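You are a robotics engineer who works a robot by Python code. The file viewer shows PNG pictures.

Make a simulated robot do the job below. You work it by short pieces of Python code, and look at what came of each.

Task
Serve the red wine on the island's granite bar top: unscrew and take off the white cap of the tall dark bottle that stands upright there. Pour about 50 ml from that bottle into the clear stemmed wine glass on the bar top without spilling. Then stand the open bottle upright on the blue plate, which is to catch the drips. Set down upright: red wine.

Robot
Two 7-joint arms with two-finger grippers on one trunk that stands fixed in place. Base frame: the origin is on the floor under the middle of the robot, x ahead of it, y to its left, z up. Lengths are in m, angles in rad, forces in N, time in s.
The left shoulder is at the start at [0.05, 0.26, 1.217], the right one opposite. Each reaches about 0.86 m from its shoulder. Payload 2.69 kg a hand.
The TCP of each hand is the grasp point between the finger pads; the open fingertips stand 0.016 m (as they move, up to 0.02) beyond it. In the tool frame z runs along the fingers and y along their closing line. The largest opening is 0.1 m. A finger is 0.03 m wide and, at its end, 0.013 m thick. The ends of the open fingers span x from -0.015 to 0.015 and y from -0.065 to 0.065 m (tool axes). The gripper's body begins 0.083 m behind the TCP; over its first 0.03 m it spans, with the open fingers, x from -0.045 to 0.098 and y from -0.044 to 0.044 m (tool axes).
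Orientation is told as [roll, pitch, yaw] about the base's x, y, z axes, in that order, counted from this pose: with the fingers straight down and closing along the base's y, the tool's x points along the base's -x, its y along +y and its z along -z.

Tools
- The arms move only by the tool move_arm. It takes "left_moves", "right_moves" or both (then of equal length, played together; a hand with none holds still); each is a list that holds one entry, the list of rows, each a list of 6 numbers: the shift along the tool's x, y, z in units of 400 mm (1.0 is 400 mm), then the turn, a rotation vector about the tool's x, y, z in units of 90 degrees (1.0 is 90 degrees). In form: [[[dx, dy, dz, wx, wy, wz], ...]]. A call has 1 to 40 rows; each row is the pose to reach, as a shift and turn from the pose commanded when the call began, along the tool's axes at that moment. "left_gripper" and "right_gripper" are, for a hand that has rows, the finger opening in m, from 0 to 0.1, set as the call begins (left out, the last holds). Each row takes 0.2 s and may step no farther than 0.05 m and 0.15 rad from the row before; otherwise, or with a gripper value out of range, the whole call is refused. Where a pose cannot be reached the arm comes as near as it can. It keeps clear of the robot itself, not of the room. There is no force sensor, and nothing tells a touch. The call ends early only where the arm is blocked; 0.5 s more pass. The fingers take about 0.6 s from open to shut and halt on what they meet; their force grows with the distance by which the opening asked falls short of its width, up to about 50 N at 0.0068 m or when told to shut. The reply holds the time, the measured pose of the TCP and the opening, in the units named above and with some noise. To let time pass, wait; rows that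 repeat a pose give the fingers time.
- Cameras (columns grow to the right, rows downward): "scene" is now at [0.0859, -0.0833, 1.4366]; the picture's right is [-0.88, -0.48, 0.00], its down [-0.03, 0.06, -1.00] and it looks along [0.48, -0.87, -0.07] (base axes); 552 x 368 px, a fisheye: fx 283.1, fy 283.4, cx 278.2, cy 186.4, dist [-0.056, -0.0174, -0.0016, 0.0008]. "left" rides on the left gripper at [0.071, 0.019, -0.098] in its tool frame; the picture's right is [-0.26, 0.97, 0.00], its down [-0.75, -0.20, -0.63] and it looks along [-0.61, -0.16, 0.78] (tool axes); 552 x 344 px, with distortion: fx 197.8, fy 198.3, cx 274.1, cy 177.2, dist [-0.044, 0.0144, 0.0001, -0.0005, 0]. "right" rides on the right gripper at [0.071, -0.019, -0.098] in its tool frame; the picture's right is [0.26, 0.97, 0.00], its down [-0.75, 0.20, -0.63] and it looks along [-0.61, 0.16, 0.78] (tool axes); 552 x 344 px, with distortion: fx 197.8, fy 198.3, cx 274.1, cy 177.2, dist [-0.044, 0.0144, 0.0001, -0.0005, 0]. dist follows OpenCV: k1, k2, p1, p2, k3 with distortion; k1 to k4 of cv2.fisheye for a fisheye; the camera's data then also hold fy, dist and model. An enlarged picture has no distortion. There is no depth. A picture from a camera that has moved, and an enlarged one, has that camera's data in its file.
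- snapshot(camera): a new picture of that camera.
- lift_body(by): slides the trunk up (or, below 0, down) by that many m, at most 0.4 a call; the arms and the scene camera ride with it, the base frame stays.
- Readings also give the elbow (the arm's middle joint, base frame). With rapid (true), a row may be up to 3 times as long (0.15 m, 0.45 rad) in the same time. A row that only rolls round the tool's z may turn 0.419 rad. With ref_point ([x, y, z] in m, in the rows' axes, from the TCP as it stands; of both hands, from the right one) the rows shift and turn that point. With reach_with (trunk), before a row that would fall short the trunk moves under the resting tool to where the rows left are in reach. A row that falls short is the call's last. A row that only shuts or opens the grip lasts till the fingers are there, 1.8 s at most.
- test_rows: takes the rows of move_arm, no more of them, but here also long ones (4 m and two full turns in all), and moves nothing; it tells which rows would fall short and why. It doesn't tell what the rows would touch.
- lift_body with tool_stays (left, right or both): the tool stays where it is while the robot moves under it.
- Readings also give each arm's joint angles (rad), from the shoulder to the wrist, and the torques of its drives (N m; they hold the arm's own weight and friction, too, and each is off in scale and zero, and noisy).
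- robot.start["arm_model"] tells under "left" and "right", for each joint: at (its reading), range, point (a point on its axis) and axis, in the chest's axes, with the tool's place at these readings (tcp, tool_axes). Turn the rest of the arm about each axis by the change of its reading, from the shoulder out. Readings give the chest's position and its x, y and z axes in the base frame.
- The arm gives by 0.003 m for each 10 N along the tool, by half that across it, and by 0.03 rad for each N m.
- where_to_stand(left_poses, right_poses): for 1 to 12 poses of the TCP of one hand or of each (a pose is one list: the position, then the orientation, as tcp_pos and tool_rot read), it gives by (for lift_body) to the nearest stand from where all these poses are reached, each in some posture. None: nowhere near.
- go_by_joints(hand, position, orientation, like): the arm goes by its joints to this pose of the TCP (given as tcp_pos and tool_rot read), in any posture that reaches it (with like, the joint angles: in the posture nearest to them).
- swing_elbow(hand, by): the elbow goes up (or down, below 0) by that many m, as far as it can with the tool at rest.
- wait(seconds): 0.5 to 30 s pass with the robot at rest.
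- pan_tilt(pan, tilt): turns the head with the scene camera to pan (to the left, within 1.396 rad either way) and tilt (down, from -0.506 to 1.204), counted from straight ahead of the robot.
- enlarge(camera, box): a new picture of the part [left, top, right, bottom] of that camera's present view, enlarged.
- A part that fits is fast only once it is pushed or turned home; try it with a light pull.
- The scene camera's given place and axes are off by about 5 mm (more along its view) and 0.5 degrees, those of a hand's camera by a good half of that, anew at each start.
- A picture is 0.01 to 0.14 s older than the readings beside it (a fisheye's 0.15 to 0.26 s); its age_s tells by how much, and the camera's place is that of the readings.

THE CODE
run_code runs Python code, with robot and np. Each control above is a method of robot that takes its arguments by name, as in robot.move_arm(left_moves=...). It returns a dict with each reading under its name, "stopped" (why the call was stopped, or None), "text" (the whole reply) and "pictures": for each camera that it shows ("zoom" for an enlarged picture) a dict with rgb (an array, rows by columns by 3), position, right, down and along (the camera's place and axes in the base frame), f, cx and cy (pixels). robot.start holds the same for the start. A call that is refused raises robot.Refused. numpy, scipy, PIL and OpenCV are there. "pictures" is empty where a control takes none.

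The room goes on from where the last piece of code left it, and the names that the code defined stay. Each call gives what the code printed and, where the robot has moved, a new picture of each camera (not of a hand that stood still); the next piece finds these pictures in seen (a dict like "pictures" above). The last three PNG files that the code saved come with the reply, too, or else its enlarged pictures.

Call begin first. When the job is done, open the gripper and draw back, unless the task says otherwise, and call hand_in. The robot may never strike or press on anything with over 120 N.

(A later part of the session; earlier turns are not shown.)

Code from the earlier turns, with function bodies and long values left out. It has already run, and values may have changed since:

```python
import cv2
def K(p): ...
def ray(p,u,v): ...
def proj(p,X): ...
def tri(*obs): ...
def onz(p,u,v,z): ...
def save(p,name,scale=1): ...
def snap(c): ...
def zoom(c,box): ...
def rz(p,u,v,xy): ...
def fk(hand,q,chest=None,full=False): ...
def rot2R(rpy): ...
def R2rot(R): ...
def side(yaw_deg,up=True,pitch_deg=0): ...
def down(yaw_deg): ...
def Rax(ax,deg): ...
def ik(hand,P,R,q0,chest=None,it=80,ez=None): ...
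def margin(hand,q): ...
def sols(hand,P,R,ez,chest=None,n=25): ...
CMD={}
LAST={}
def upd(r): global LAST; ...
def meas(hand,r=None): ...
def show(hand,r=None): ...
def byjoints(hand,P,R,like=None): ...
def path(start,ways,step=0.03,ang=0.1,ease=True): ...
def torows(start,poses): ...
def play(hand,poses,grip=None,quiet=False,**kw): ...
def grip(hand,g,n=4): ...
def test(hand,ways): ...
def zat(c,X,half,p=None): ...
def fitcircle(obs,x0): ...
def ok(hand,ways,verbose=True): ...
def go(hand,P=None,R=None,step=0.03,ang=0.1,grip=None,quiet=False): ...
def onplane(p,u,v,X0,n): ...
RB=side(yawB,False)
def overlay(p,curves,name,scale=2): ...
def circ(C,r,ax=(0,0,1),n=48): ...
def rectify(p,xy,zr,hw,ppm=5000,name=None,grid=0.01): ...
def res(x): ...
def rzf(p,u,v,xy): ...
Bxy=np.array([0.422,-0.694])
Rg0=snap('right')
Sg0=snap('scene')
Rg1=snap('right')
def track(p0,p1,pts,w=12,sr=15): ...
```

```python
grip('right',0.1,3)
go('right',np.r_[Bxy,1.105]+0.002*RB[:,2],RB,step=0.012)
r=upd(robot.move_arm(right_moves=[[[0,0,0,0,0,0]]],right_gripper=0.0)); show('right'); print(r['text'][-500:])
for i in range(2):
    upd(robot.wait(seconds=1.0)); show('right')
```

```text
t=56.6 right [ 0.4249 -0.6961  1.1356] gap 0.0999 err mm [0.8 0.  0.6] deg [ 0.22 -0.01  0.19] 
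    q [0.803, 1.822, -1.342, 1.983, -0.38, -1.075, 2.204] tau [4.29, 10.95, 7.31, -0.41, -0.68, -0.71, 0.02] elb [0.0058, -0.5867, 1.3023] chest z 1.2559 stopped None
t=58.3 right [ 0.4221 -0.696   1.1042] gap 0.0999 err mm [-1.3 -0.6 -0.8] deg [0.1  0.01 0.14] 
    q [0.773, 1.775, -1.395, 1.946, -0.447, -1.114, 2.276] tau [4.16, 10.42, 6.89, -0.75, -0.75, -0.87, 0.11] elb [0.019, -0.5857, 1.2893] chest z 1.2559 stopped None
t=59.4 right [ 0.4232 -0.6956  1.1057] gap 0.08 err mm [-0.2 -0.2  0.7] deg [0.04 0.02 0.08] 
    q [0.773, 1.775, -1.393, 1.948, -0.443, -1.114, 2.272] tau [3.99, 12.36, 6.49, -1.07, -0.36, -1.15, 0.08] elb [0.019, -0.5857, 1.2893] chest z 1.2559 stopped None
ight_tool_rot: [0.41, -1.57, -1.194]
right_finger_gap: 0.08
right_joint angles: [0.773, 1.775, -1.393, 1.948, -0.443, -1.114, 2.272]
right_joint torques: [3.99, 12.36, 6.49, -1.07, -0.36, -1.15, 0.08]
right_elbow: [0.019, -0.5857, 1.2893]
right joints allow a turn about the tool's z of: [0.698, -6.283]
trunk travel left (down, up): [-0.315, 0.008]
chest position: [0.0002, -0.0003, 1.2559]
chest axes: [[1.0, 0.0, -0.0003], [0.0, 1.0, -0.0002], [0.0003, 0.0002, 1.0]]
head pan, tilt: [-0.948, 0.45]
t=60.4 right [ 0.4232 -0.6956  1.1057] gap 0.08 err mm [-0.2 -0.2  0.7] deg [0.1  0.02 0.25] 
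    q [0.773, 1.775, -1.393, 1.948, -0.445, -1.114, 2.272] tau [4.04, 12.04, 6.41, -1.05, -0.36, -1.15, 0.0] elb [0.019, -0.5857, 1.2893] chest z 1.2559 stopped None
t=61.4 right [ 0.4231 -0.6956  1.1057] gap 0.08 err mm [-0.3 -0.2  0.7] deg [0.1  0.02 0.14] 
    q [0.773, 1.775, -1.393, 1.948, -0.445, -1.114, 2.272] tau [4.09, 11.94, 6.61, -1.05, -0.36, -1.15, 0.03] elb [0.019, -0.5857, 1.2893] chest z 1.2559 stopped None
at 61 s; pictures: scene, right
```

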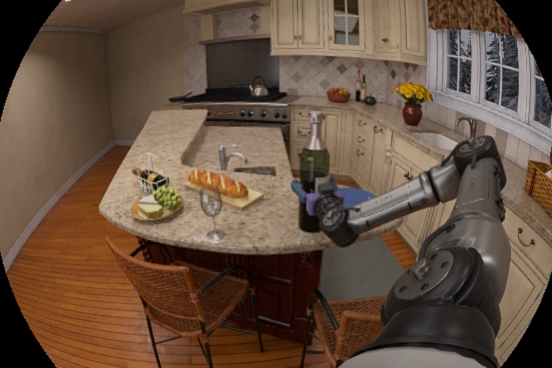

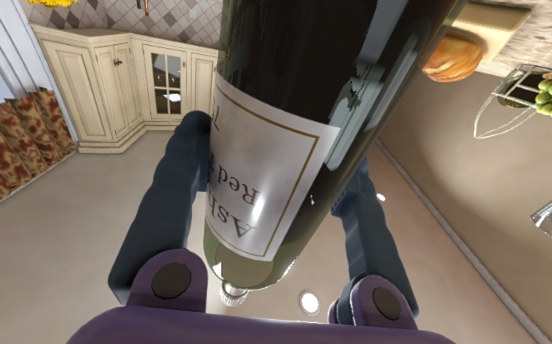

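```python
Rg0=snap('right'); ZBg0=zat('scene',np.r_[Bxy,1.14],80,Sg0)
go('right',CMD['right'][0]+[0,0,0.006],step=0.003)
Rg1=snap('right'); print(track(Rg0,Rg1,[(325,137),(262,245),(238,188)],sr=25))
go('right',CMD['right'][0]+[0,0,0.006],step=0.003)
Rg1=snap('right'); print(track(Rg0,Rg1,[(325,137),(262,245),(238,188)],sr=25))
ZBg1=zat('scene',np.r_[Bxy,1.14],80,Sg0)
```

```text
t=62.3 right [ 0.4221 -0.6962  1.1053] gap 0.08 err mm [-1.3 -0.8 -5.7] deg [ 0.43  0.36 -0.03] 
    q [0.777, 1.78, -1.388, 1.953, -0.433, -1.108, 2.262] tau [9.36, 14.8, 12.61, -1.12, -2.24, -2.26, -0.02] elb [0.0202, -0.5883, 1.2924] chest z 1.2549 stopped None
[(-0.0, 0.0, 1.0), (-0.0, -0.0, 1.0), (-0.0, -0.0, 1.0)]
t=64.0 right [ 0.4237 -0.6955  1.1155] gap 0.08 err mm [ 0.3 -0.1 -1.5] deg [0.18 0.12 0.08] 
    q [0.784, 1.798, -1.37, 1.969, -0.415, -1.1, 2.243] tau [9.44, 14.73, 12.64, -1.15, -2.25, -2.39, 0.0] elb [0.0139, -0.586, 1.3005] chest z 1.2551 stopped None
[(-0.0, 0.0, 1.0), (-0.0, -0.0, 1.0), (-0.0, -0.0, 1.0)]
at 64 s; pictures: scene, right, left, 111_zoom.png, 118_zoom.png
```

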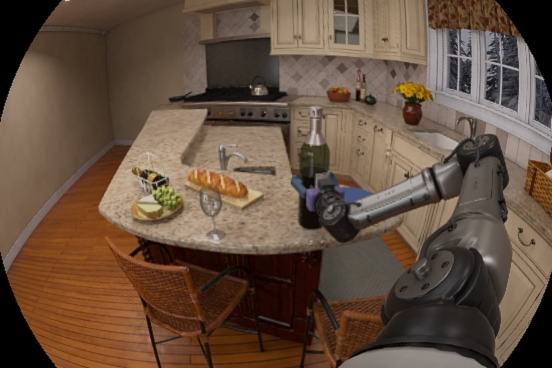

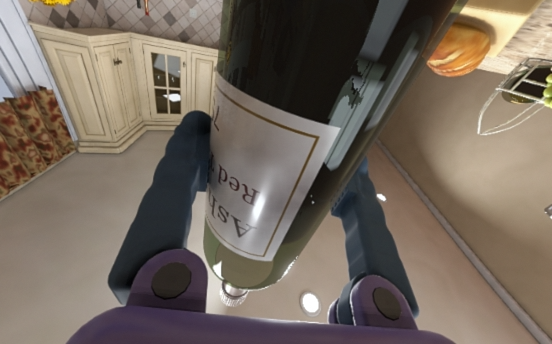

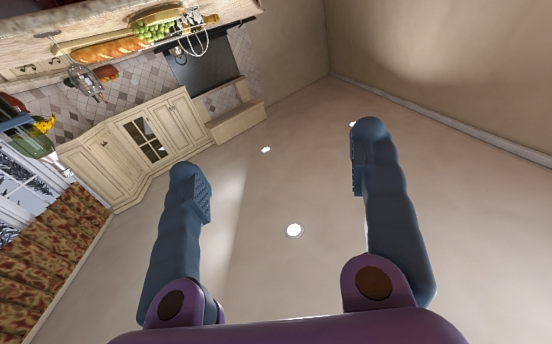

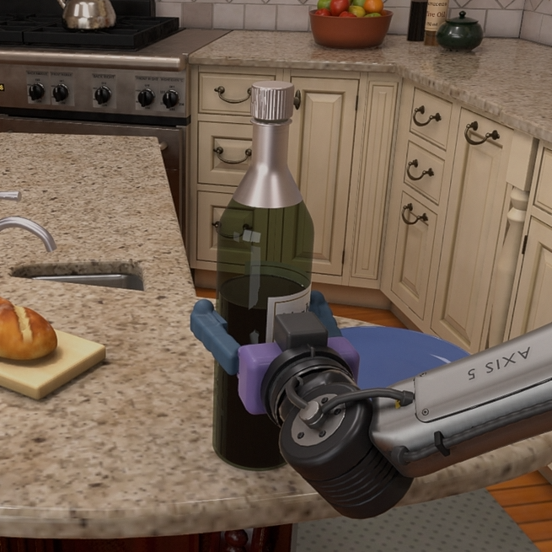

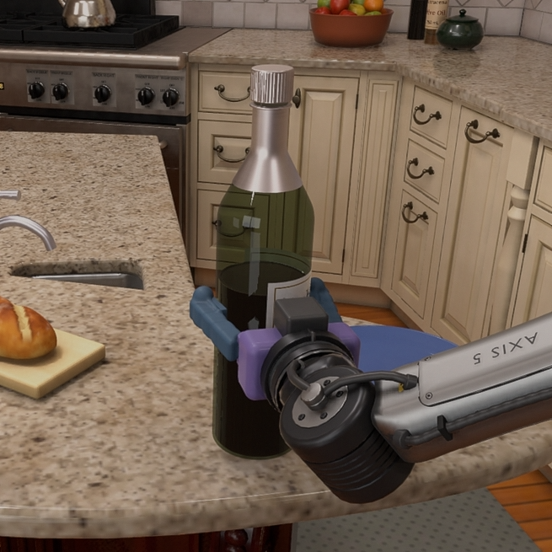

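```python
REF_R=Rg1
H1z=1.1055-0.968   # grasp height above the bottle's base
ways=[([0.415,-0.685,1.17],RB),([0.42,-0.52,1.18],side(-10,False)),([0.44,-0.30,1.17],side(30,False)),([0.45,-0.06,1.10],side(62,False))]
if ok('right',ways):
    go('right',*ways[0],step=0.015)
    go('right',*ways[1],step=0.025,ang=0.07)
    print(track(REF_R,snap('right'),[(325,137),(262,245),(238,188)],sr=25))
    go('right',*ways[2],step=0.025,ang=0.07)
    print(track(REF_R,snap('right'),[(325,137),(262,245),(238,188)],sr=25))
    robot.pan_tilt(pan=-0.2,tilt=0.5)
```

```text
t=65.7 right [ 0.4139 -0.6847  1.1702] gap 0.08 err mm [-1.1  0.3  0.2] deg [0.   0.05 0.08] 
    q [0.82, 1.904, -1.286, 2.077, -0.302, -1.07, 2.135] tau [8.27, 13.65, 13.02, -1.62, -2.51, -1.91, 0.06] elb [-0.0144, -0.5808, 1.3207] chest z 1.2551 stopped None
t=69.0 right [ 0.419  -0.5172  1.1796] gap 0.08 err mm [-1.   2.8 -0.4] deg [ 0.16 -0.    0.15] 
    q [0.89, 2.037, -1.391, 2.353, -0.789, -0.733, 2.402] tau [5.67, 10.02, 11.66, 0.28, -1.4, -2.58, 0.03] elb [-0.0483, -0.5633, 1.3423] chest z 1.2551 stopped None
[(-0.5, 0.5, 0.76), (18.2, -7.8, 0.46), (-0.0, -0.0, 0.93)]
t=72.0 right [ 0.4392 -0.2995  1.17  ] gap 0.08 err mm [-0.8  0.5  0. ] deg [-0.09  0.13  0.08] 
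    q [0.96, 1.735, -1.36, 2.419, -1.222, -0.386, 2.588] tau [9.93, 6.63, 11.38, 2.76, -0.69, -3.04, 0.08] elb [0.0221, -0.5893, 1.2797] chest z 1.2556 stopped None
[(-0.5, 0.5, 0.7), (-0.1, -0.0, 0.89), (-0.0, -0.0, 0.97)]
at 74 s; pictures: scene, right, left
```

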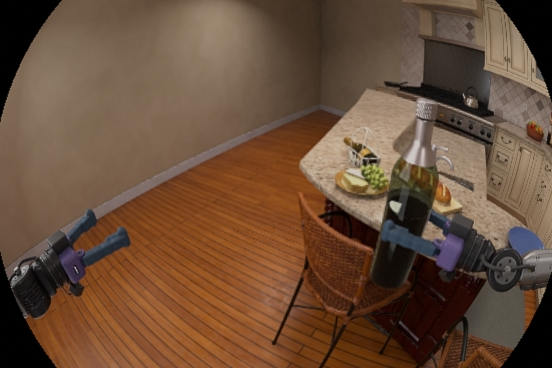

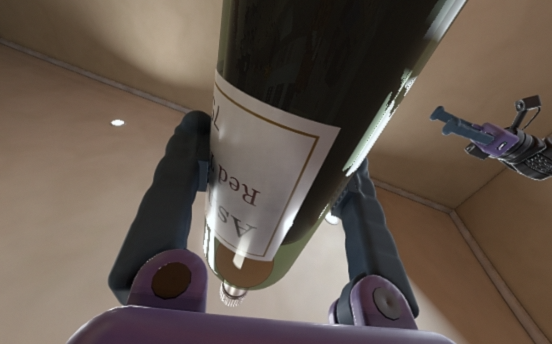

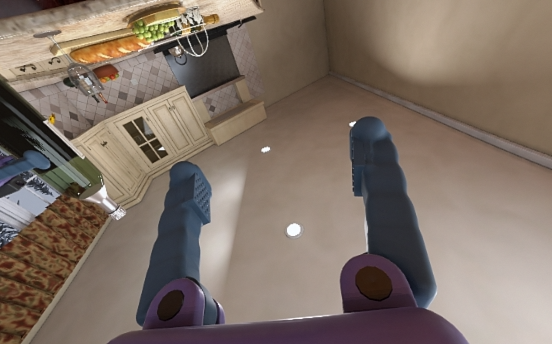

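```python
r=upd(robot.swing_elbow(hand='right',by=-0.08)); show('right')
HO=np.array([0.46,-0.06,1.07]); RHR=side(55,False); RHL=side(-72,False)
go('right',HO,RHR,step=0.025,ang=0.07)
axisP=HO-0.002*RHR[:,2]
Lg=axisP+[0,0,0.188-H1z]
print(Lg, ok('left',[(Lg-0.13*RHL[:,2],RHL),(Lg+0.002*RHL[:,2],RHL)]))
go('left',Lg-0.13*RHL[:,2],RHL,step=0.03)
robot.pan_tilt(pan=-0.1,tilt=0.62)
```

```text
t=75.9 right [ 0.4393 -0.2986  1.1704] gap 0.08 err mm [-0.7  1.4  0.4] deg [-0.1   0.25 -0.21] 
    q [2.122, 1.826, -2.405, 2.419, -0.866, -0.168, 2.131] tau [8.17, -5.85, 11.5, 4.36, -0.41, -1.99, 0.08] elb [-0.0025, -0.5841, 1.2084] chest z 1.257 stopped None
t=79.9 right [ 0.4596 -0.061   1.0694] gap 0.08 err mm [-0.4 -1.  -0.6] deg [ 0.16 -0.02 -0.34] 
    q [1.417, 0.887, -2.066, 2.135, -1.22, -0.607, 2.442] tau [17.2, 0.52, 12.45, 4.89, -1.14, -2.84, 0.06] elb [0.2685, -0.5045, 1.2174] chest z 1.2591 stopped None
[ 0.4589 -0.0616  1.1205] True
t=82.4 left [0.4188 0.0634 1.1176] gap 0.1 err mm [ 0.1  1.4 -2.9] deg [-0.05 -0.15  0.03] 
    q [0.859, 1.037, -1.253, 2.18, -0.122, 0.168, 1.225] tau [11.79, 2.81, 6.38, 3.28, 0.2, 0.34, 0.0] elb [0.194, 0.5331, 1.146] chest z 1.2591 stopped None
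at 83 s; pictures: scene, right, left
```

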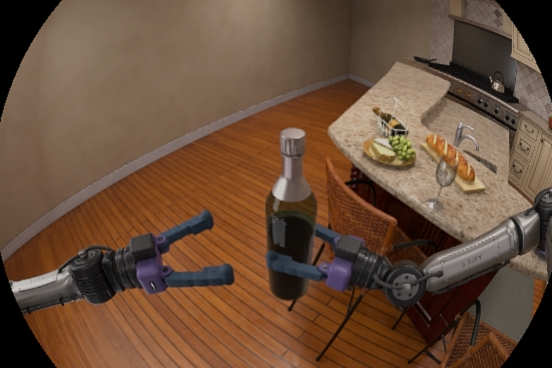

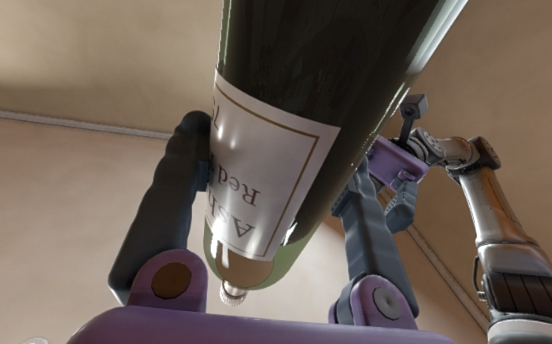

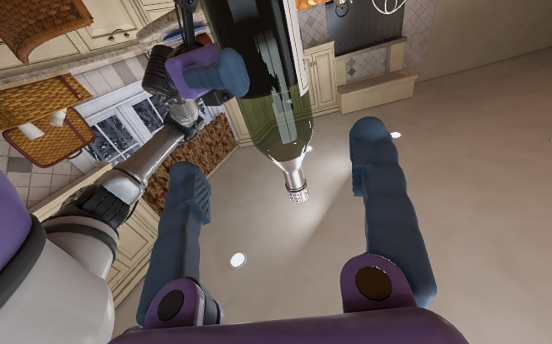

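```python
PROF=[(0.0,0.0395),(0.10,0.0395),(0.166,0.0395),(0.216,0.0395),(0.314,0.0163),(0.336,0.0163)]
def bottle_curves(base,ax=np.array([0,0,1.]),prof=PROF): return [circ(base+ax*h,r_,ax) for h,r_ in prof]
P,R=meas('right'); base=P-0.002*R[:,2]+R[:,0]*H1z; axB=-R[:,0]; print(base,axB)
L1=snap('left'); overlay(L1,bottle_curves(base,axB),'a.png')
Sx=snap('scene'); Zs=zat('scene',base+0.17*axB,95,Sx); overlay(Zs,bottle_curves(base,axB),'b.png',1.5)
Lz=zoom('left',[180,0,380,220]); save(rectify(Lz,(base+0.2*axB)[:2],(1.03,1.29),0.07,ppm=3000),'c.png')
```

```text
[ 0.4586 -0.0624  0.9334] [ 0.     -0.0018  1.    ]
at 83 s; pictures: a.png, b.png, c.png
```

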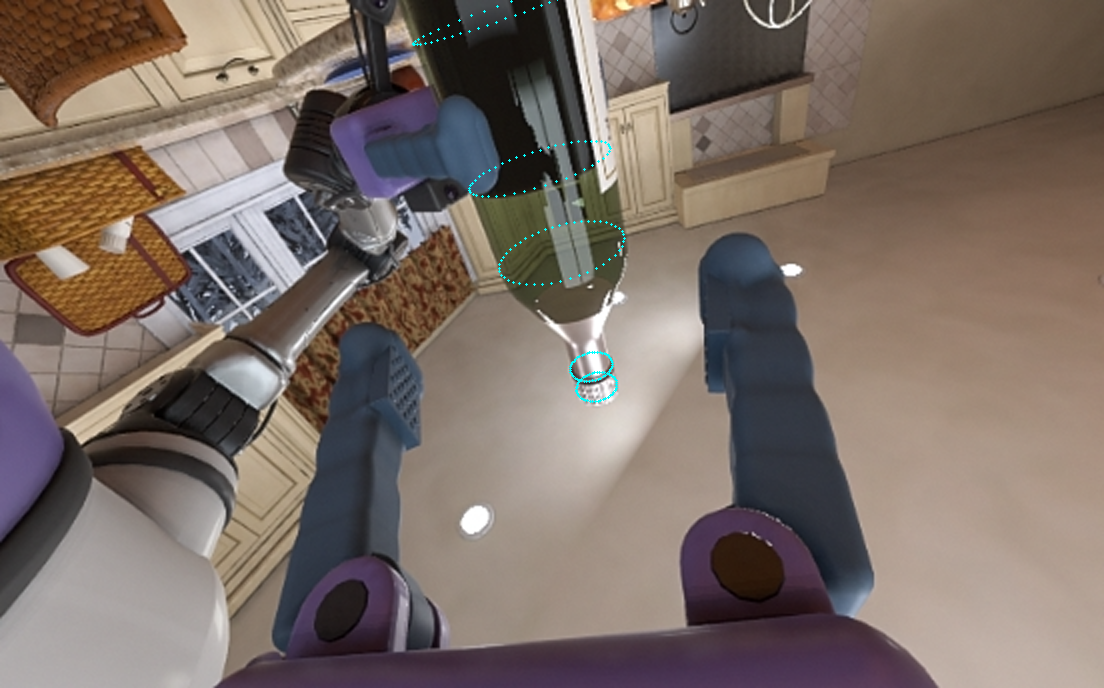

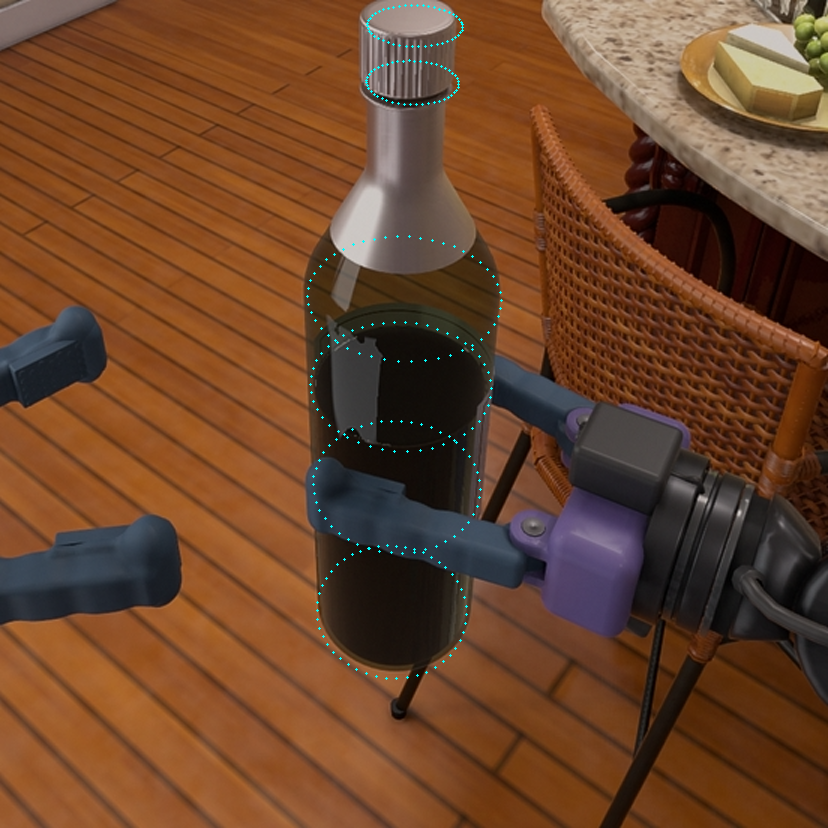

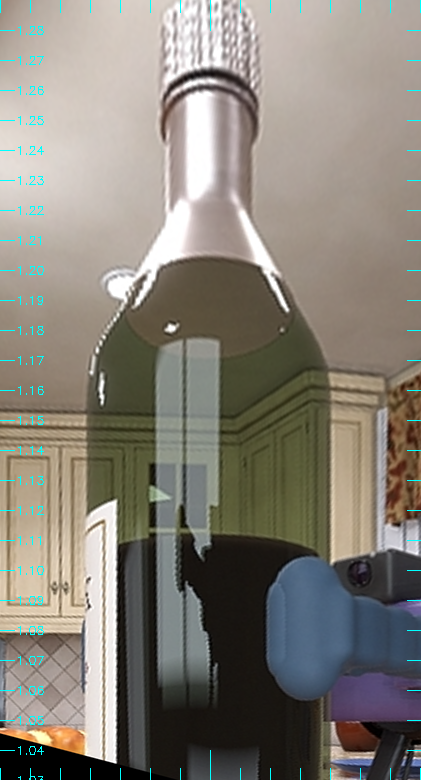

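```python
H2z=0.191
Lg=base+axB*H2z+0.002*RHL[:,2]
go('left',Lg-0.05*RHL[:,2],RHL,step=0.02)
go('left',Lg,RHL,step=0.012)
show('right')
L2=snap('left'); overlay(L2,bottle_curves(base,axB),'a.png')
Zs=zat('scene',base+0.17*axB,70,Sx); save(Zs,'b.png',1.5)
```

```text
t=86.1 left [ 0.4438 -0.0171  1.1254] gap 0.1 err mm [-0. -0.  1.] deg [-0.03 -0.22 -0.09] 
    q [1.019, 0.778, -1.384, 2.077, -0.119, -0.005, 1.248] tau [13.0, 0.81, 7.3, 2.93, 0.03, 0.49, -0.07] elb [0.2628, 0.4771, 1.1319] chest z 1.2591 stopped None
t=88.0 left [ 0.4611 -0.0637  1.1232] gap 0.1 err mm [ 1.8  0.9 -1.2] deg [-0.07 -0.27 -0.03] 
    q [1.059, 0.621, -1.414, 1.967, -0.106, -0.056, 1.237] tau [14.17, -0.15, 7.46, 3.75, -0.01, 0.34, -0.06] elb [0.2957, 0.4336, 1.1243] chest z 1.2591 stopped None
t=88.0 right [ 0.4603 -0.0622  1.0702] gap 0.08 err mm [ 0.3 -2.2  0.2] deg [ 0.27  0.03 -0.28] 
    q [1.417, 0.888, -2.065, 2.135, -1.22, -0.606, 2.442] tau [17.66, 0.91, 12.42, 4.57, -1.21, -2.8, 0.08] elb [0.2685, -0.5045, 1.2174] chest z 1.2591 stopped None
at 88 s; pictures: scene, left, a.png, b.png
```

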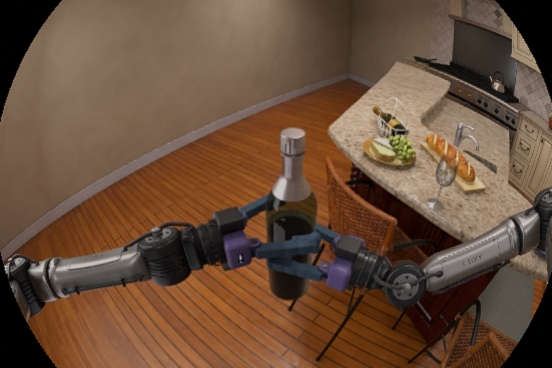

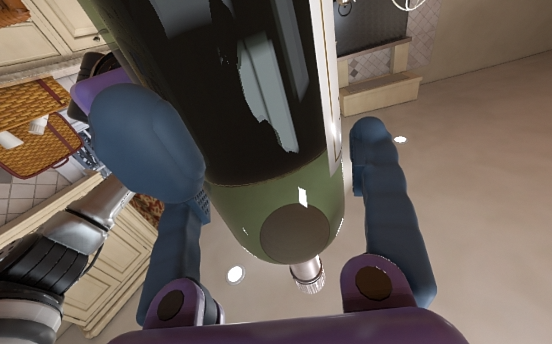

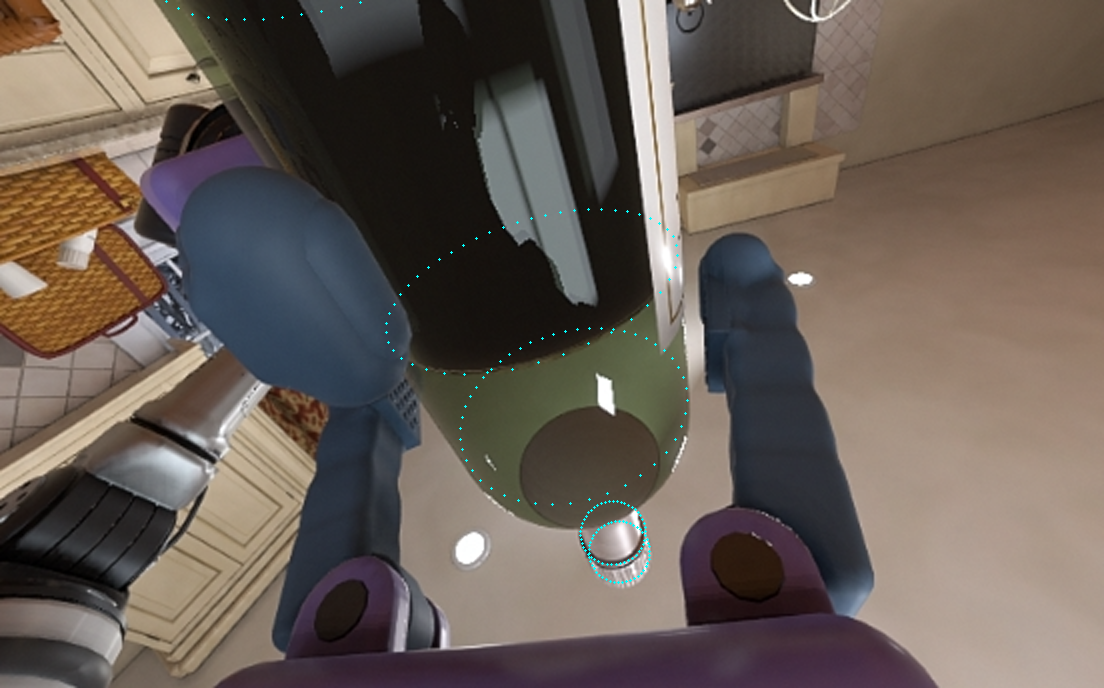

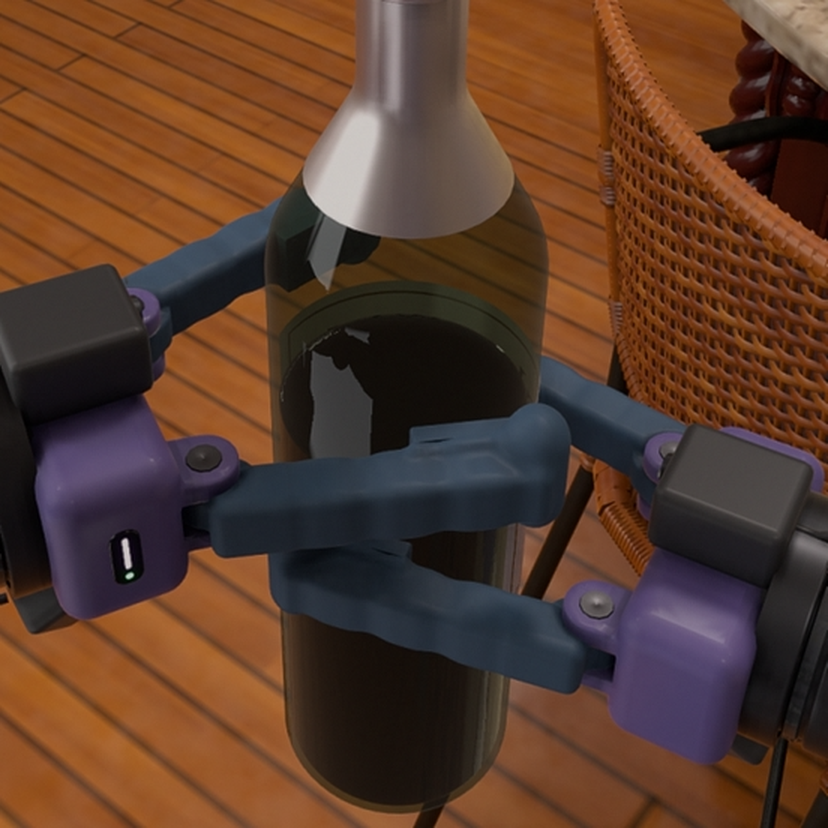

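```python
go('left',CMD['left'][0]+[-0.001,-0.001,0.0],RHL,step=0.003)
r=upd(robot.move_arm(left_moves=[[[0,0,0,0,0,0]]],left_gripper=0.0)); upd(robot.wait(seconds=0.5)); show('left'); show('right')
REF_L=snap('left')
go('left',CMD['left'][0]+[0,0,0.004],step=0.002); show('right')
```

```text
t=88.5 left [ 0.4581 -0.0663  1.1234] gap 0.1 err mm [-0.2 -0.7 -1. ] deg [-0.03 -0.16  0.03] 
    q [1.061, 0.616, -1.415, 1.972, -0.106, -0.065, 1.236] tau [14.45, -0.49, 7.73, 3.42, -0.03, 0.31, 0.0] elb [0.2968, 0.4349, 1.1231] chest z 1.2591 stopped None
t=90.2 left [ 0.4607 -0.0643  1.123 ] gap 0.0816 err mm [ 2.4  1.3 -1.4] deg [ 0.3  -0.47  0.32] 
    q [1.065, 0.62, -1.417, 1.972, -0.106, -0.07, 1.234] tau [14.36, -1.99, 5.68, 5.41, 0.11, 0.87, 0.03] elb [0.2994, 0.4354, 1.1284] chest z 1.2591 stopped None
t=90.2 right [ 0.4578 -0.0639  1.0695] gap 0.08 err mm [-2.2 -3.9 -0.5] deg [ 0.18 -0.12 -0.17] 
    q [1.414, 0.89, -2.066, 2.136, -1.23, -0.607, 2.445] tau [18.68, 0.82, 13.17, 3.87, -0.48, -3.31, -0.15] elb [0.2703, -0.5067, 1.2141] chest z 1.2591 stopped None
t=91.1 left [ 0.4599 -0.0637  1.1264] gap 0.0816 err mm [ 1.6  1.9 -2. ] deg [ 0.37 -0.42  0.15] 
    q [1.077, 0.621, -1.422, 1.972, -0.098, -0.068, 1.237] tau [15.7, -2.79, 9.13, 6.77, 0.26, 1.5, 0.22] elb [0.2991, 0.4355, 1.1275] chest z 1.2591 stopped None
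t=91.1 right [ 0.4595 -0.0617  1.0717] gap 0.08 err mm [-0.5 -1.7  1.7] deg [ 0.21 -0.04 -0.17] 
    q [1.419, 0.892, -2.065, 2.142, -1.218, -0.606, 2.44] tau [16.7, 1.01, 10.8, 2.52, -0.38, -2.4, -0.1] elb [0.2661, -0.5055, 1.2183] chest z 1.2591 stopped None
at 91 s; pictures: scene, right, left
```

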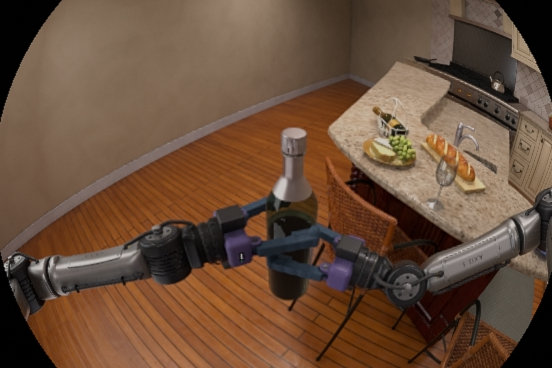

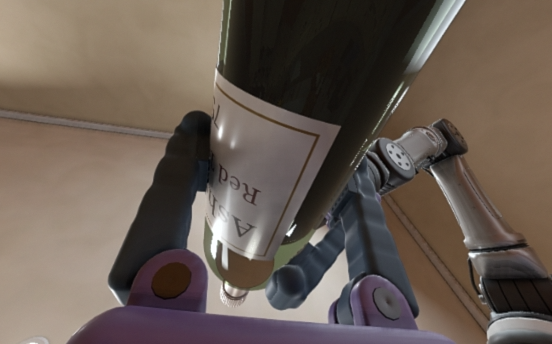

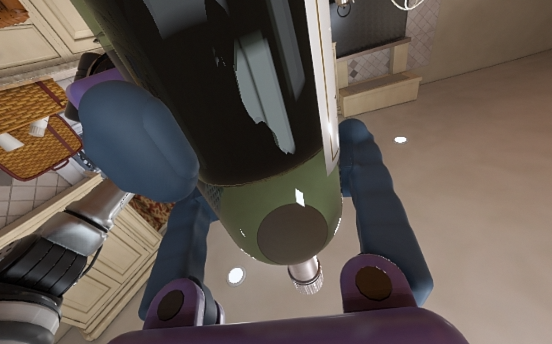

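```python
def force(hand,tau_ref,r=None):
    r=r or LAST
    p,T,pts,ax=fk(hand,r[hand+'_joint angles'],r['chest position'],True)
    Jv=np.cross(ax,p-pts); w=np.array([1,1,1,1.5,4,4,4.])
    d=np.array(r[hand+'_joint torques'])-np.array(tau_ref)
    F=np.linalg.lstsq(Jv*w[:,None],d*w,rcond=None)[0]
    return np.round(F,1)   # force that the hand exerts, relative to the reference
tL0=[14.45,-0.49,7.73,3.42,-0.03,0.31,0.0]; tR0=[17.66,0.91,12.42,4.57,-1.21,-2.8,0.08]
print(force('left',tL0),force('right',tR0))
for i in range(3):
    go('left',CMD['left'][0]+[0,0,0.003],step=0.002,quiet=True)
    print('L',meas('left')[0],LAST['left_finger_gap'],force('left',tL0),' R',meas('right')[0],force('right',tR0),'dz',round(meas('left')[0][2]-meas('right')[0][2],4), track(REF_L,snap('left'),[(305,275),(290,228),(335,168)],w=10,sr=10))
```

```text
[-4.8 -0.5  4.7] [ 4.7  1.9 -5.2]
L [ 0.4587 -0.063   1.1274] 0.0816 [-3.9 -0.5  7.1]  R [ 0.4596 -0.0618  1.0729] [ 5.1  1.  -8.2] dz 0.0545 [(-0.0, -0.0, 1.0), (-4.0, 1.8, 0.9), (0.1, 0.0, 1.0)]
L [ 0.4599 -0.0633  1.1302] 0.0816 [-3.2 -2.5 10.2]  R [ 0.4584 -0.0618  1.0749] [  6.8   1.4 -11.5] dz 0.0553 [(-0.0, -0.0, 1.0), (-0.2, -0.1, 0.9), (0.1, 0.0, 1.0)]
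L [ 0.4606 -0.0631  1.1311] 0.0816 [-3.1 -1.5 12.9]  R [ 0.4587 -0.0621  1.076 ] [  7.1   2.  -13.2] dz 0.0551 [(-0.0, -0.0, 1.0), (-6.9, 3.0, 0.9), (0.1, -0.0, 1.0)]
at 93 s; pictures: scene, right, left
```

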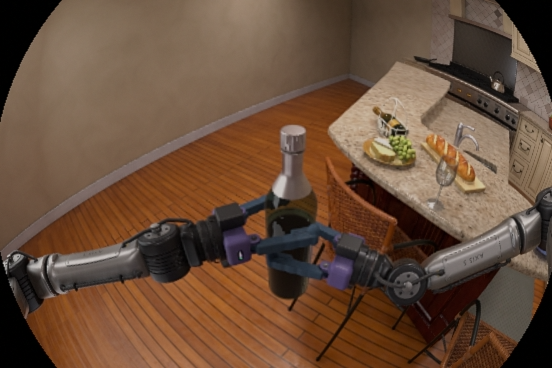

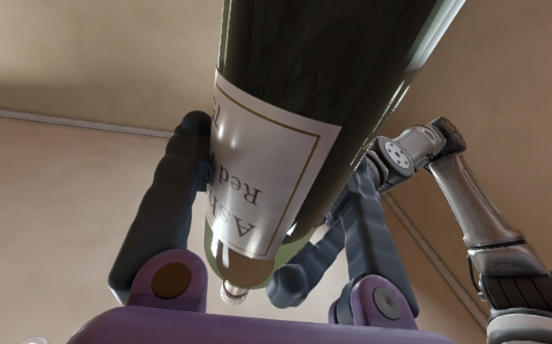

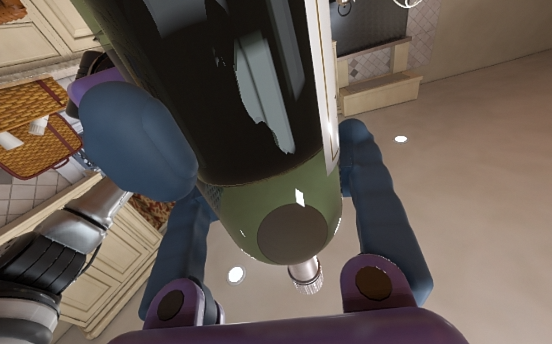

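```python
for i in range(3):
    go('left',CMD['left'][0]+[0,0,0.003],step=0.002,quiet=True)
    print('L',meas('left')[0],LAST['left_finger_gap'],force('left',tL0),' R',meas('right')[0],force('right',tR0),'dz',round(meas('left')[0][2]-meas('right')[0][2],4), track(REF_L,snap('left'),[(305,275),(335,168)],w=10,sr=10))
go('left',CMD['left'][0]+[0.002,0,-0.012],step=0.003,quiet=True)
print('L',meas('left')[0],LAST['left_finger_gap'],force('left',tL0),' R',meas('right')[0],force('right',tR0),track(REF_L,snap('left'),[(305,275),(335,168)],w=10,sr=10))
show('left');show('right')
```

```text
L [ 0.4613 -0.0627  1.1315] 0.0816 [-2.6 -2.5 15.3]  R [ 0.4588 -0.0612  1.0779] [  7.4   1.9 -16.6] dz 0.0536 [(-0.1, -0.0, 0.99), (0.1, -0.1, 1.0)]
L [ 0.4612 -0.063   1.1327] 0.0816 [-2.6 -1.6 19.5]  R [ 0.4592 -0.0612  1.0796] [  7.2   2.5 -20.7] dz 0.0531 [(-0.1, -0.1, 0.99), (0.1, -0.2, 1.0)]
L [ 0.4623 -0.0625  1.1353] 0.0816 [-5.1  1.4 22.8]  R [ 0.4589 -0.0607  1.0793] [  3.8   2.1 -22.8] dz 0.056 [(-0.1, -0.1, 0.98), (0.1, -0.3, 1.0)]
L [ 0.462  -0.0643  1.1296] 0.0816 [-4.4 -1.6 13.5]  R [ 0.4593 -0.0633  1.0756] [  2.4   3.9 -12.9] [(-0.2, -0.2, 0.97), (0.1, -0.4, 0.99)]
t=97.7 left [ 0.462  -0.0643  1.1296] gap 0.0816 err mm [ 1.7  1.3 -4.8] deg [ 0.32 -0.31 -0.25] 
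    q [1.096, 0.623, -1.429, 1.969, -0.08, -0.058, 1.236] tau [20.3, -4.35, 12.81, 7.31, 0.27, 2.53, 0.29] elb [0.3011, 0.4357, 1.1338] chest z 1.2591 stopped None
t=97.7 right [ 0.4593 -0.0633  1.0756] gap 0.0798 err mm [-0.7 -3.3  5.6] deg [ 0.42 -0.15  0.23] 
    q [1.426, 0.899, -2.059, 2.142, -1.234, -0.592, 2.461] tau [12.72, 0.38, 7.53, 1.66, -0.77, -0.59, 0.24] elb [0.2652, -0.5079, 1.22] chest z 1.2591 stopped None
at 98 s; pictures: scene, right, left
```

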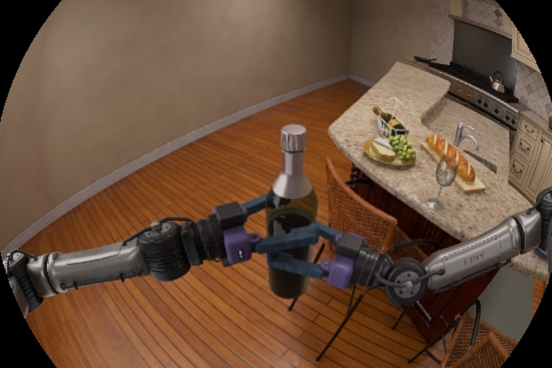

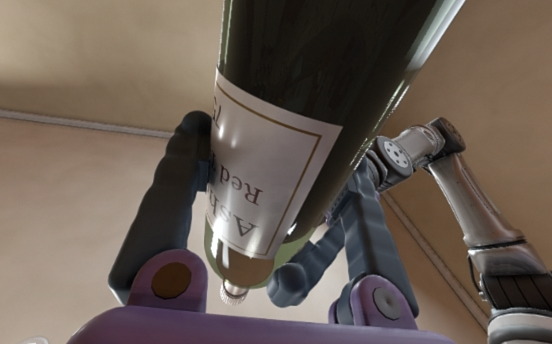

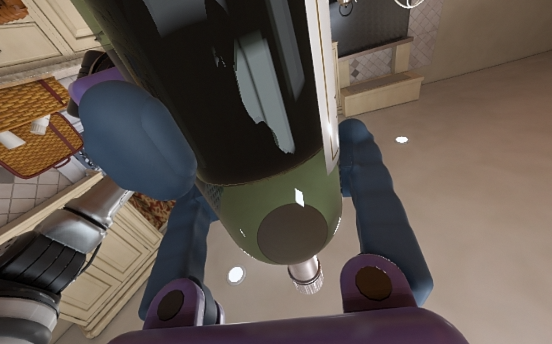

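```python
r=upd(robot.move_arm(right_moves=[[[0,0,0,0,0,0]]],right_gripper=0.1)); upd(robot.wait(seconds=1.0))
print(LAST['left_finger_gap'],force('left',tL0),track(REF_L,snap('left'),[(305,275),(335,168)],w=10,sr=10)); show('right')
go('right',CMD['right'][0]-0.13*RHR[:,2],step=0.02); show('left')
print(track(REF_L,snap('left'),[(305,275),(335,168)],w=10,sr=10))
ch=LAST['chest position']
for P in ([0.42,-0.06,1.12],[0.45,-0.08,1.15]):
    print(P); sols('right',P,down(0),1.25,ch,n=20)
```

```text
0.0816 [ 0.1  0.9 12.4] [(-0.2, -0.2, 0.96), (0.0, -0.5, 0.99)]
t=100.0 right [ 0.461  -0.0627  1.0694] gap 0.0998 err mm [ 1.  -2.7 -0.6] deg [-0.03 -0.04 -0.23] 
    q [1.415, 0.888, -2.063, 2.133, -1.22, -0.6, 2.442] tau [12.49, 0.4, 6.99, 2.75, -0.33, -0.92, 0.03] elb [0.2627, -0.5052, 1.2158] chest z 1.2591 stopped None
t=102.5 right [ 0.3845 -0.1679  1.0701] gap 0.0998 err mm [-0.9 -1.4  0.1] deg [-0.14 -0.17 -0.17] 
    q [1.443, 1.353, -2.203, 2.328, -1.794, -0.531, 2.813] tau [7.6, 1.5, 5.17, 3.92, -0.2, -1.0, 0.08] elb [0.1349, -0.5811, 1.2328] chest z 1.2563 stopped None
t=102.5 left [ 0.4603 -0.0656  1.1333] gap 0.0816 err mm [ 0.   0.  -1.1] deg [-0.19  0.2   0.09] 
    q [1.103, 0.62, -1.428, 1.977, -0.072, -0.072, 1.244] tau [19.27, -2.19, 13.52, 5.54, -0.15, 1.24, -0.04] elb [0.3017, 0.4372, 1.133] chest z 1.2563 stopped None
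[(-0.2, -0.2, 0.96), (0.0, -0.5, 0.99)]
[0.42, -0.06, 1.12]
   [ 1.53  0.39 -1.32  1.84 -1.54  1.81 -1.69] margin 0.20 elbow [ 0.36 -0.37  1.25]
   [ 1.53  0.39 -1.32  1.84  1.6  -1.81  1.46] margin 0.20 elbow [ 0.36 -0.37  1.25]
[0.45, -0.08, 1.15]
   [ 1.53  0.4  -1.22  1.75 -1.55  1.9  -1.8 ] margin 0.10 elbow [ 0.36 -0.37  1.25]
   [ 1.53  0.4  -1.22  1.74  1.59 -1.9   1.35] margin 0.10 elbow [ 0.36 -0.37  1.25]
at 102 s; pictures: scene, right, left
```

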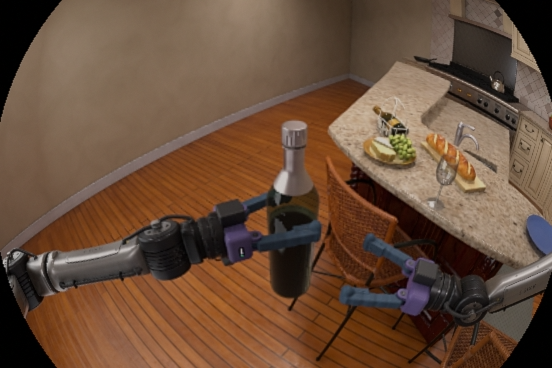

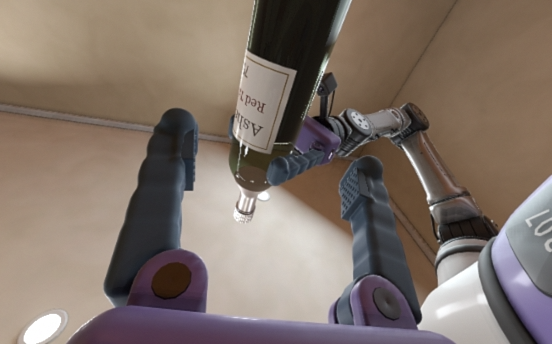

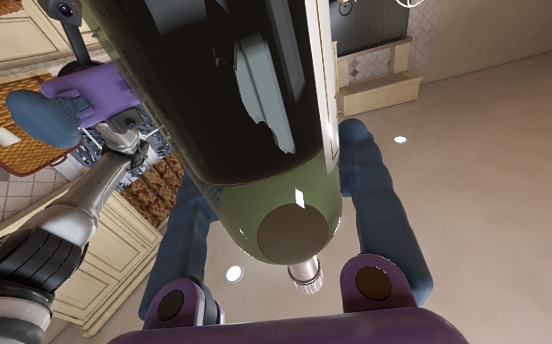

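```python
go('left',[0.44,0.04,0.945],side(-60,False),step=0.02,ang=0.05)
print(track(REF_L,snap('left'),[(305,275),(335,168)],w=10,sr=10))
q=np.array(LAST['right_joint angles']); ch=LAST['chest position']
qt,e=ik('right',np.array([0.44,-0.14,1.14]),down(95),[1.53,0.39,-1.32,1.84,-1.54,1.81,2.8],ch,ez=1.27); print(qt,e)
for t in np.linspace(0,1,7):
    p,T,pts,ax=fk('right',q+(qt-q)*t,ch,True); print(np.round(p,2),np.round(T[:,2],2),np.round(pts[3],2))
```

```text
t=105.8 left [0.4408 0.0407 0.9466] gap 0.0816 err mm [0.8 0.7 1.6] deg [0.05 0.15 0.01] 
    q [0.243, 0.672, -0.909, 1.841, -0.4, 0.209, 0.99] tau [14.69, 0.38, 7.98, 11.4, 0.72, 1.85, -0.01] elb [0.1255, 0.4546, 1.0004] chest z 1.2566 stopped None
[(0.1, -0.2, 0.9), (0.2, -0.9, 0.92)]
[ 1.6018  0.6099 -1.3388  1.8747 -1.4698  1.801   2.7629] 3.0394792227749974e-07
[ 0.38 -0.17  1.07] [ 0.58  0.82 -0.  ] [ 0.13 -0.58  1.23]
[ 0.41 -0.14  1.04] [ 0.45  0.85 -0.27] [ 0.17 -0.56  1.23]
[ 0.43 -0.12  1.03] [ 0.34  0.78 -0.52] [ 0.21 -0.55  1.23]
[ 0.45 -0.11  1.03] [ 0.24  0.64 -0.73] [ 0.25 -0.52  1.24]
[ 0.46 -0.12  1.05] [ 0.15  0.45 -0.88] [ 0.28 -0.5   1.25]
[ 0.45 -0.13  1.09] [ 0.07  0.23 -0.97] [ 0.31 -0.47  1.26]
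[ 0.44 -0.14  1.14] [ 0.  0. -1.] [ 0.33 -0.43  1.27]
at 106 s; pictures: scene, right, left
```

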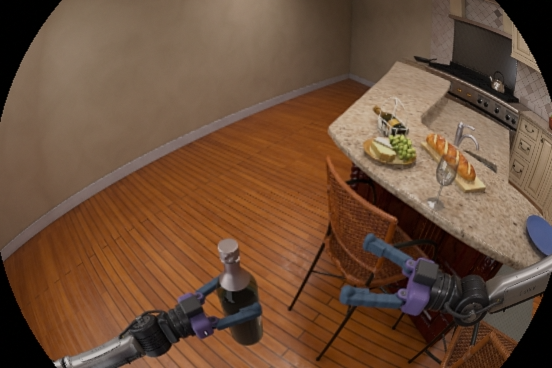

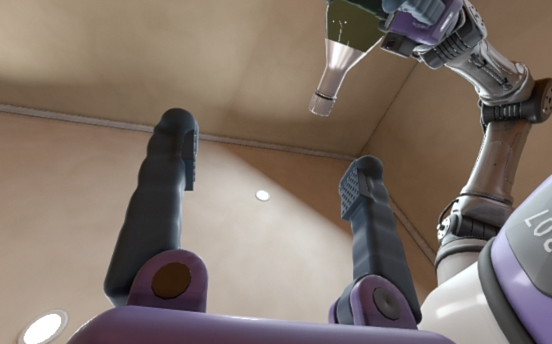

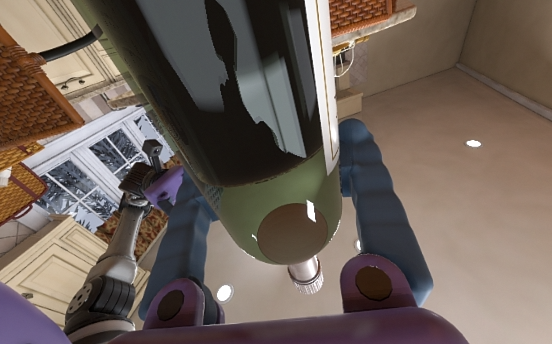

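```python
def jpath(hand,qt,n=12):
    q=np.array(LAST[hand+'_joint angles']); ch=LAST['chest position']
    return [fk(hand,q+(np.array(qt)-q)*t,ch) for t in np.linspace(1/n,1,n)]
ways=jpath('right',qt,16); ways[-1]=(np.array([0.44,-0.14,1.14]),down(95))
if ok('right',ways):
    r=play('right',path(CMD['right'],ways,step=0.04,ang=0.13,ease=False)); print([l for l in r['text'].split('\n') if 'allow' in l])
```

```text
t=109.4 right [ 0.4403 -0.141   1.1411] gap 0.0998 err mm [ 0.3 -1.   1.1] deg [ 0.22  0.13 -0.06] 
    q [2.04, 0.606, -1.871, 1.883, -1.208, 1.435, 2.681] tau [15.37, -1.32, 7.03, -2.65, -0.04, -0.01, 0.08] elb [0.3062, -0.4333, 1.3811] chest z 1.2602 stopped None
["right joints allow a turn about the tool's z of: [0.349, -5.76]"]
at 109 s; pictures: scene, right
```

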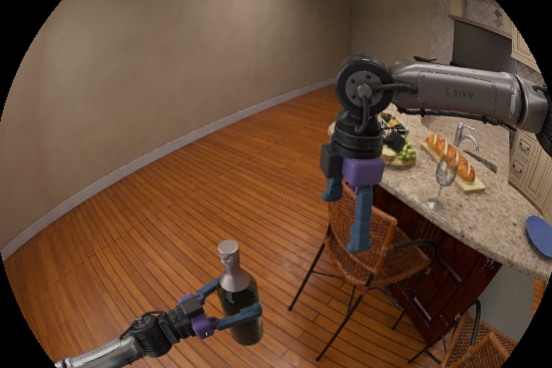

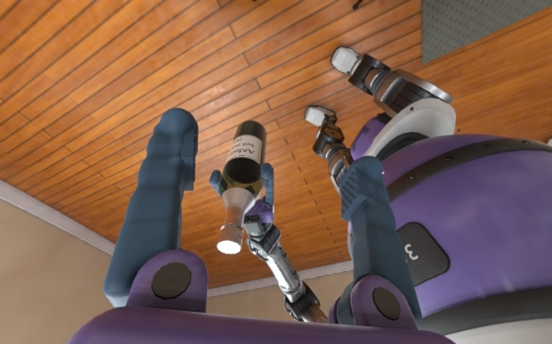

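```python
go('left',[0.44,-0.03,0.945],side(-60,False),step=0.02,ang=0.05)
go('right',[0.439,-0.028,1.145],down(95),step=0.02,grip=0.06)
robot.pan_tilt(pan=-0.08,tilt=0.75); upd(robot.wait(seconds=0.5))
P,R=meas('left'); axB=-R[:,0]; base=P-0.002*R[:,2]-axB*H2z; capT=base+0.336*axB; print(capT,axB)
Ra=snap('right'); Ca=zat('right',capT,45,Ra); overlay(Ca,bottle_curves(base,axB),'a.png',1.5)
Sx=snap('scene'); Cs=zat('scene',capT,50,Sx); overlay(Cs,bottle_curves(base,axB),'b.png',1.5)
```

```text
t=111.2 left [ 0.4401 -0.0299  0.9449] gap 0.0816 err mm [ 0.1  0.1 -0.1] deg [0.03 0.04 0.01] 
    q [0.302, 0.508, -1.009, 1.785, -0.457, 0.089, 0.979] tau [15.12, -3.56, 7.19, 11.5, 0.39, 1.89, 0.02] elb [0.1497, 0.4053, 0.9793] chest z 1.2602 stopped None
t=113.3 right [ 0.4377 -0.0271  1.1441] gap 0.0595 err mm [-1.3  0.9 -0.9] deg [-0.08  0.28 -0.06] 
    q [2.026, 0.272, -1.829, 1.686, -1.141, 1.41, 2.806] tau [15.92, 2.02, 7.2, -2.57, -0.03, -0.11, 0.1] elb [0.3418, -0.3324, 1.3918] chest z 1.2553 stopped None
[ 0.4394 -0.0284  1.0901] [ 0.0017 -0.0006  1.    ]
at 115 s; pictures: scene, right, left, a.png, b.png
```

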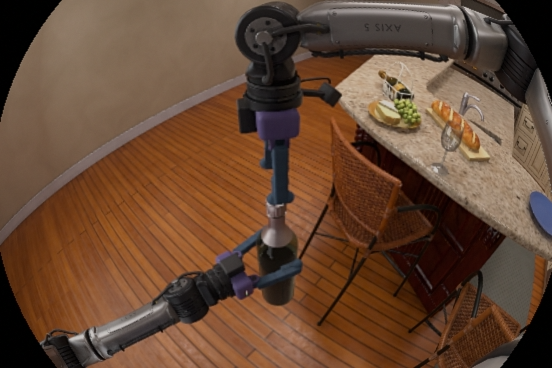

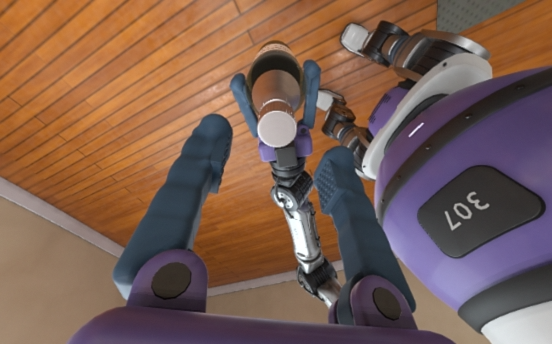

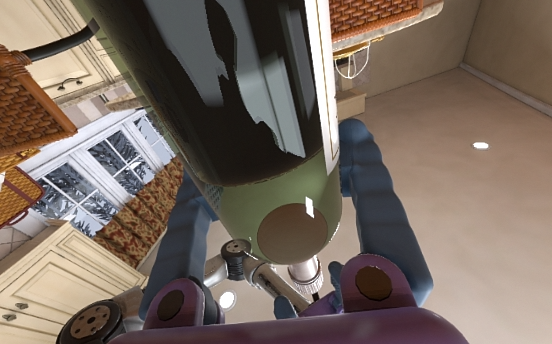

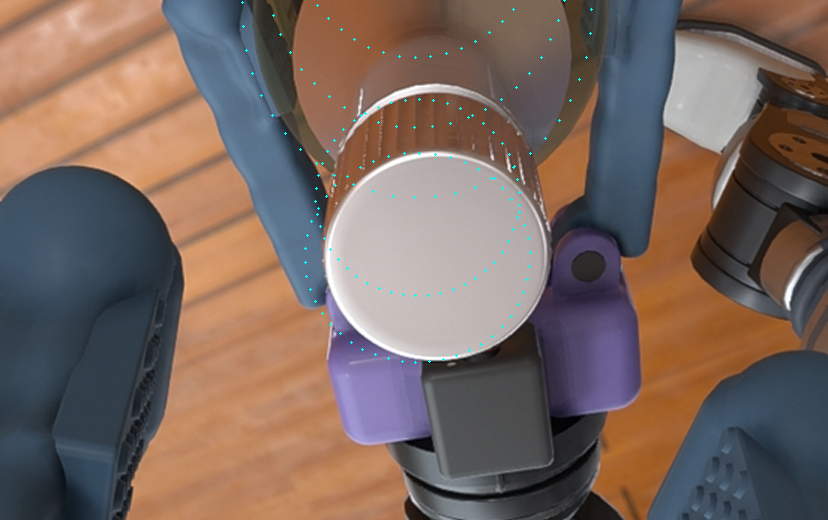

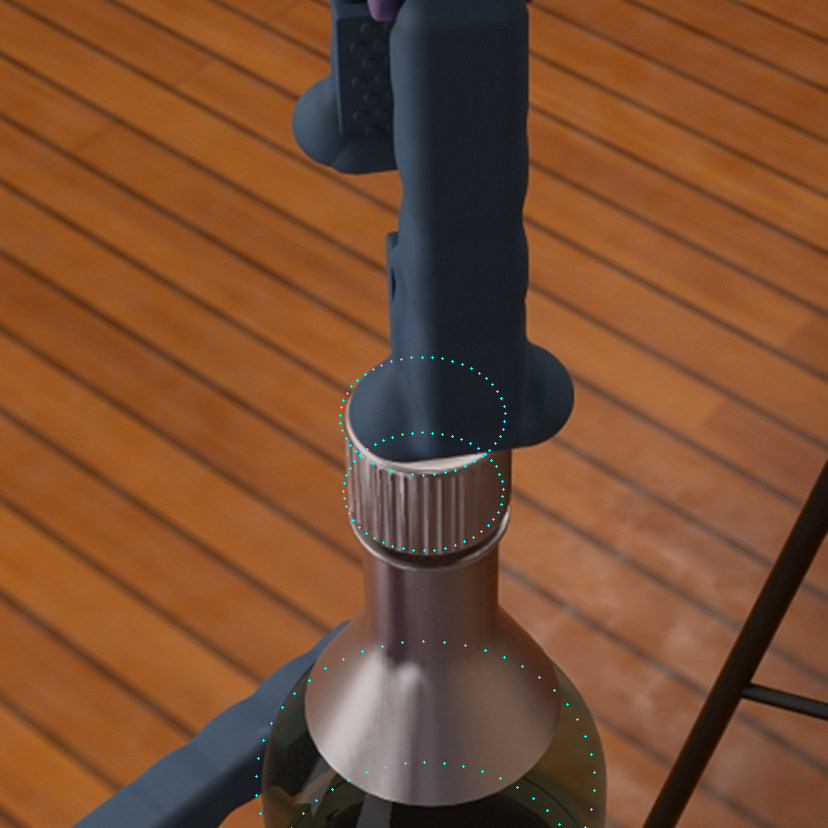

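```python
views=[Ca]; ims=[Ca['rgb']]
def spin(hand,deg,per=0.3,dz=0.0,quiet=False,ref=None):
    P,R=CMD[hand]; n=int(np.ceil(abs(np.radians(deg))/per))
    poses=[(P+np.array([0,0,dz])*(i+1)/n, R@Rax([0,0,1],-deg*(i+1)/n)) for i in range(n)]   # deg>0: counter-clockwise seen from above
    return play(hand,poses,quiet=quiet)
for k in range(3):
    spin('right',90)
    c=zat('right',capT,45); views.append(c); ims.append(c['rgb'])
save(np.vstack([np.hstack(ims[:2]),np.hstack(ims[2:])]),'a.png')
print([i.shape for i in ims])
```

```text
t=116.7 right [ 0.4389 -0.0285  1.1451] gap 0.0595 err mm [-0.1 -0.5  0.1] deg [0.06 0.01 0.02] 
    q [1.897, 0.298, -1.676, 1.689, -1.26, 1.527, 1.281] tau [16.1, 1.44, 7.7, -1.92, 0.1, -0.07, 0.0] elb [0.3551, -0.3363, 1.3549] chest z 1.2552 stopped None
t=118.3 right [ 0.4384 -0.0287  1.1455] gap 0.0595 err mm [-0.6 -0.7  0.5] deg [ 0.18 -0.1   0.14] 
    q [1.801, 0.304, -1.559, 1.691, -1.344, 1.623, -0.265] tau [16.02, 0.94, 7.98, -1.75, 0.07, -0.01, 0.1] elb [0.3611, -0.3402, 1.3285] chest z 1.2548 stopped None
t=119.9 right [ 0.4386 -0.0277  1.1451] gap 0.0595 err mm [-0.4  0.3  0.1] deg [0.16 0.13 0.1 ] 
    q [1.728, 0.297, -1.47, 1.686, -1.401, 1.696, -1.822] tau [16.35, 0.17, 7.75, -1.39, 0.11, 0.02, 0.09] elb [0.3694, -0.3376, 1.3059] chest z 1.2534 stopped None
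[(347, 552, 3), (347, 552, 3), (347, 552, 3), (347, 552, 3)]
at 120 s; pictures: scene, right, a.png
```

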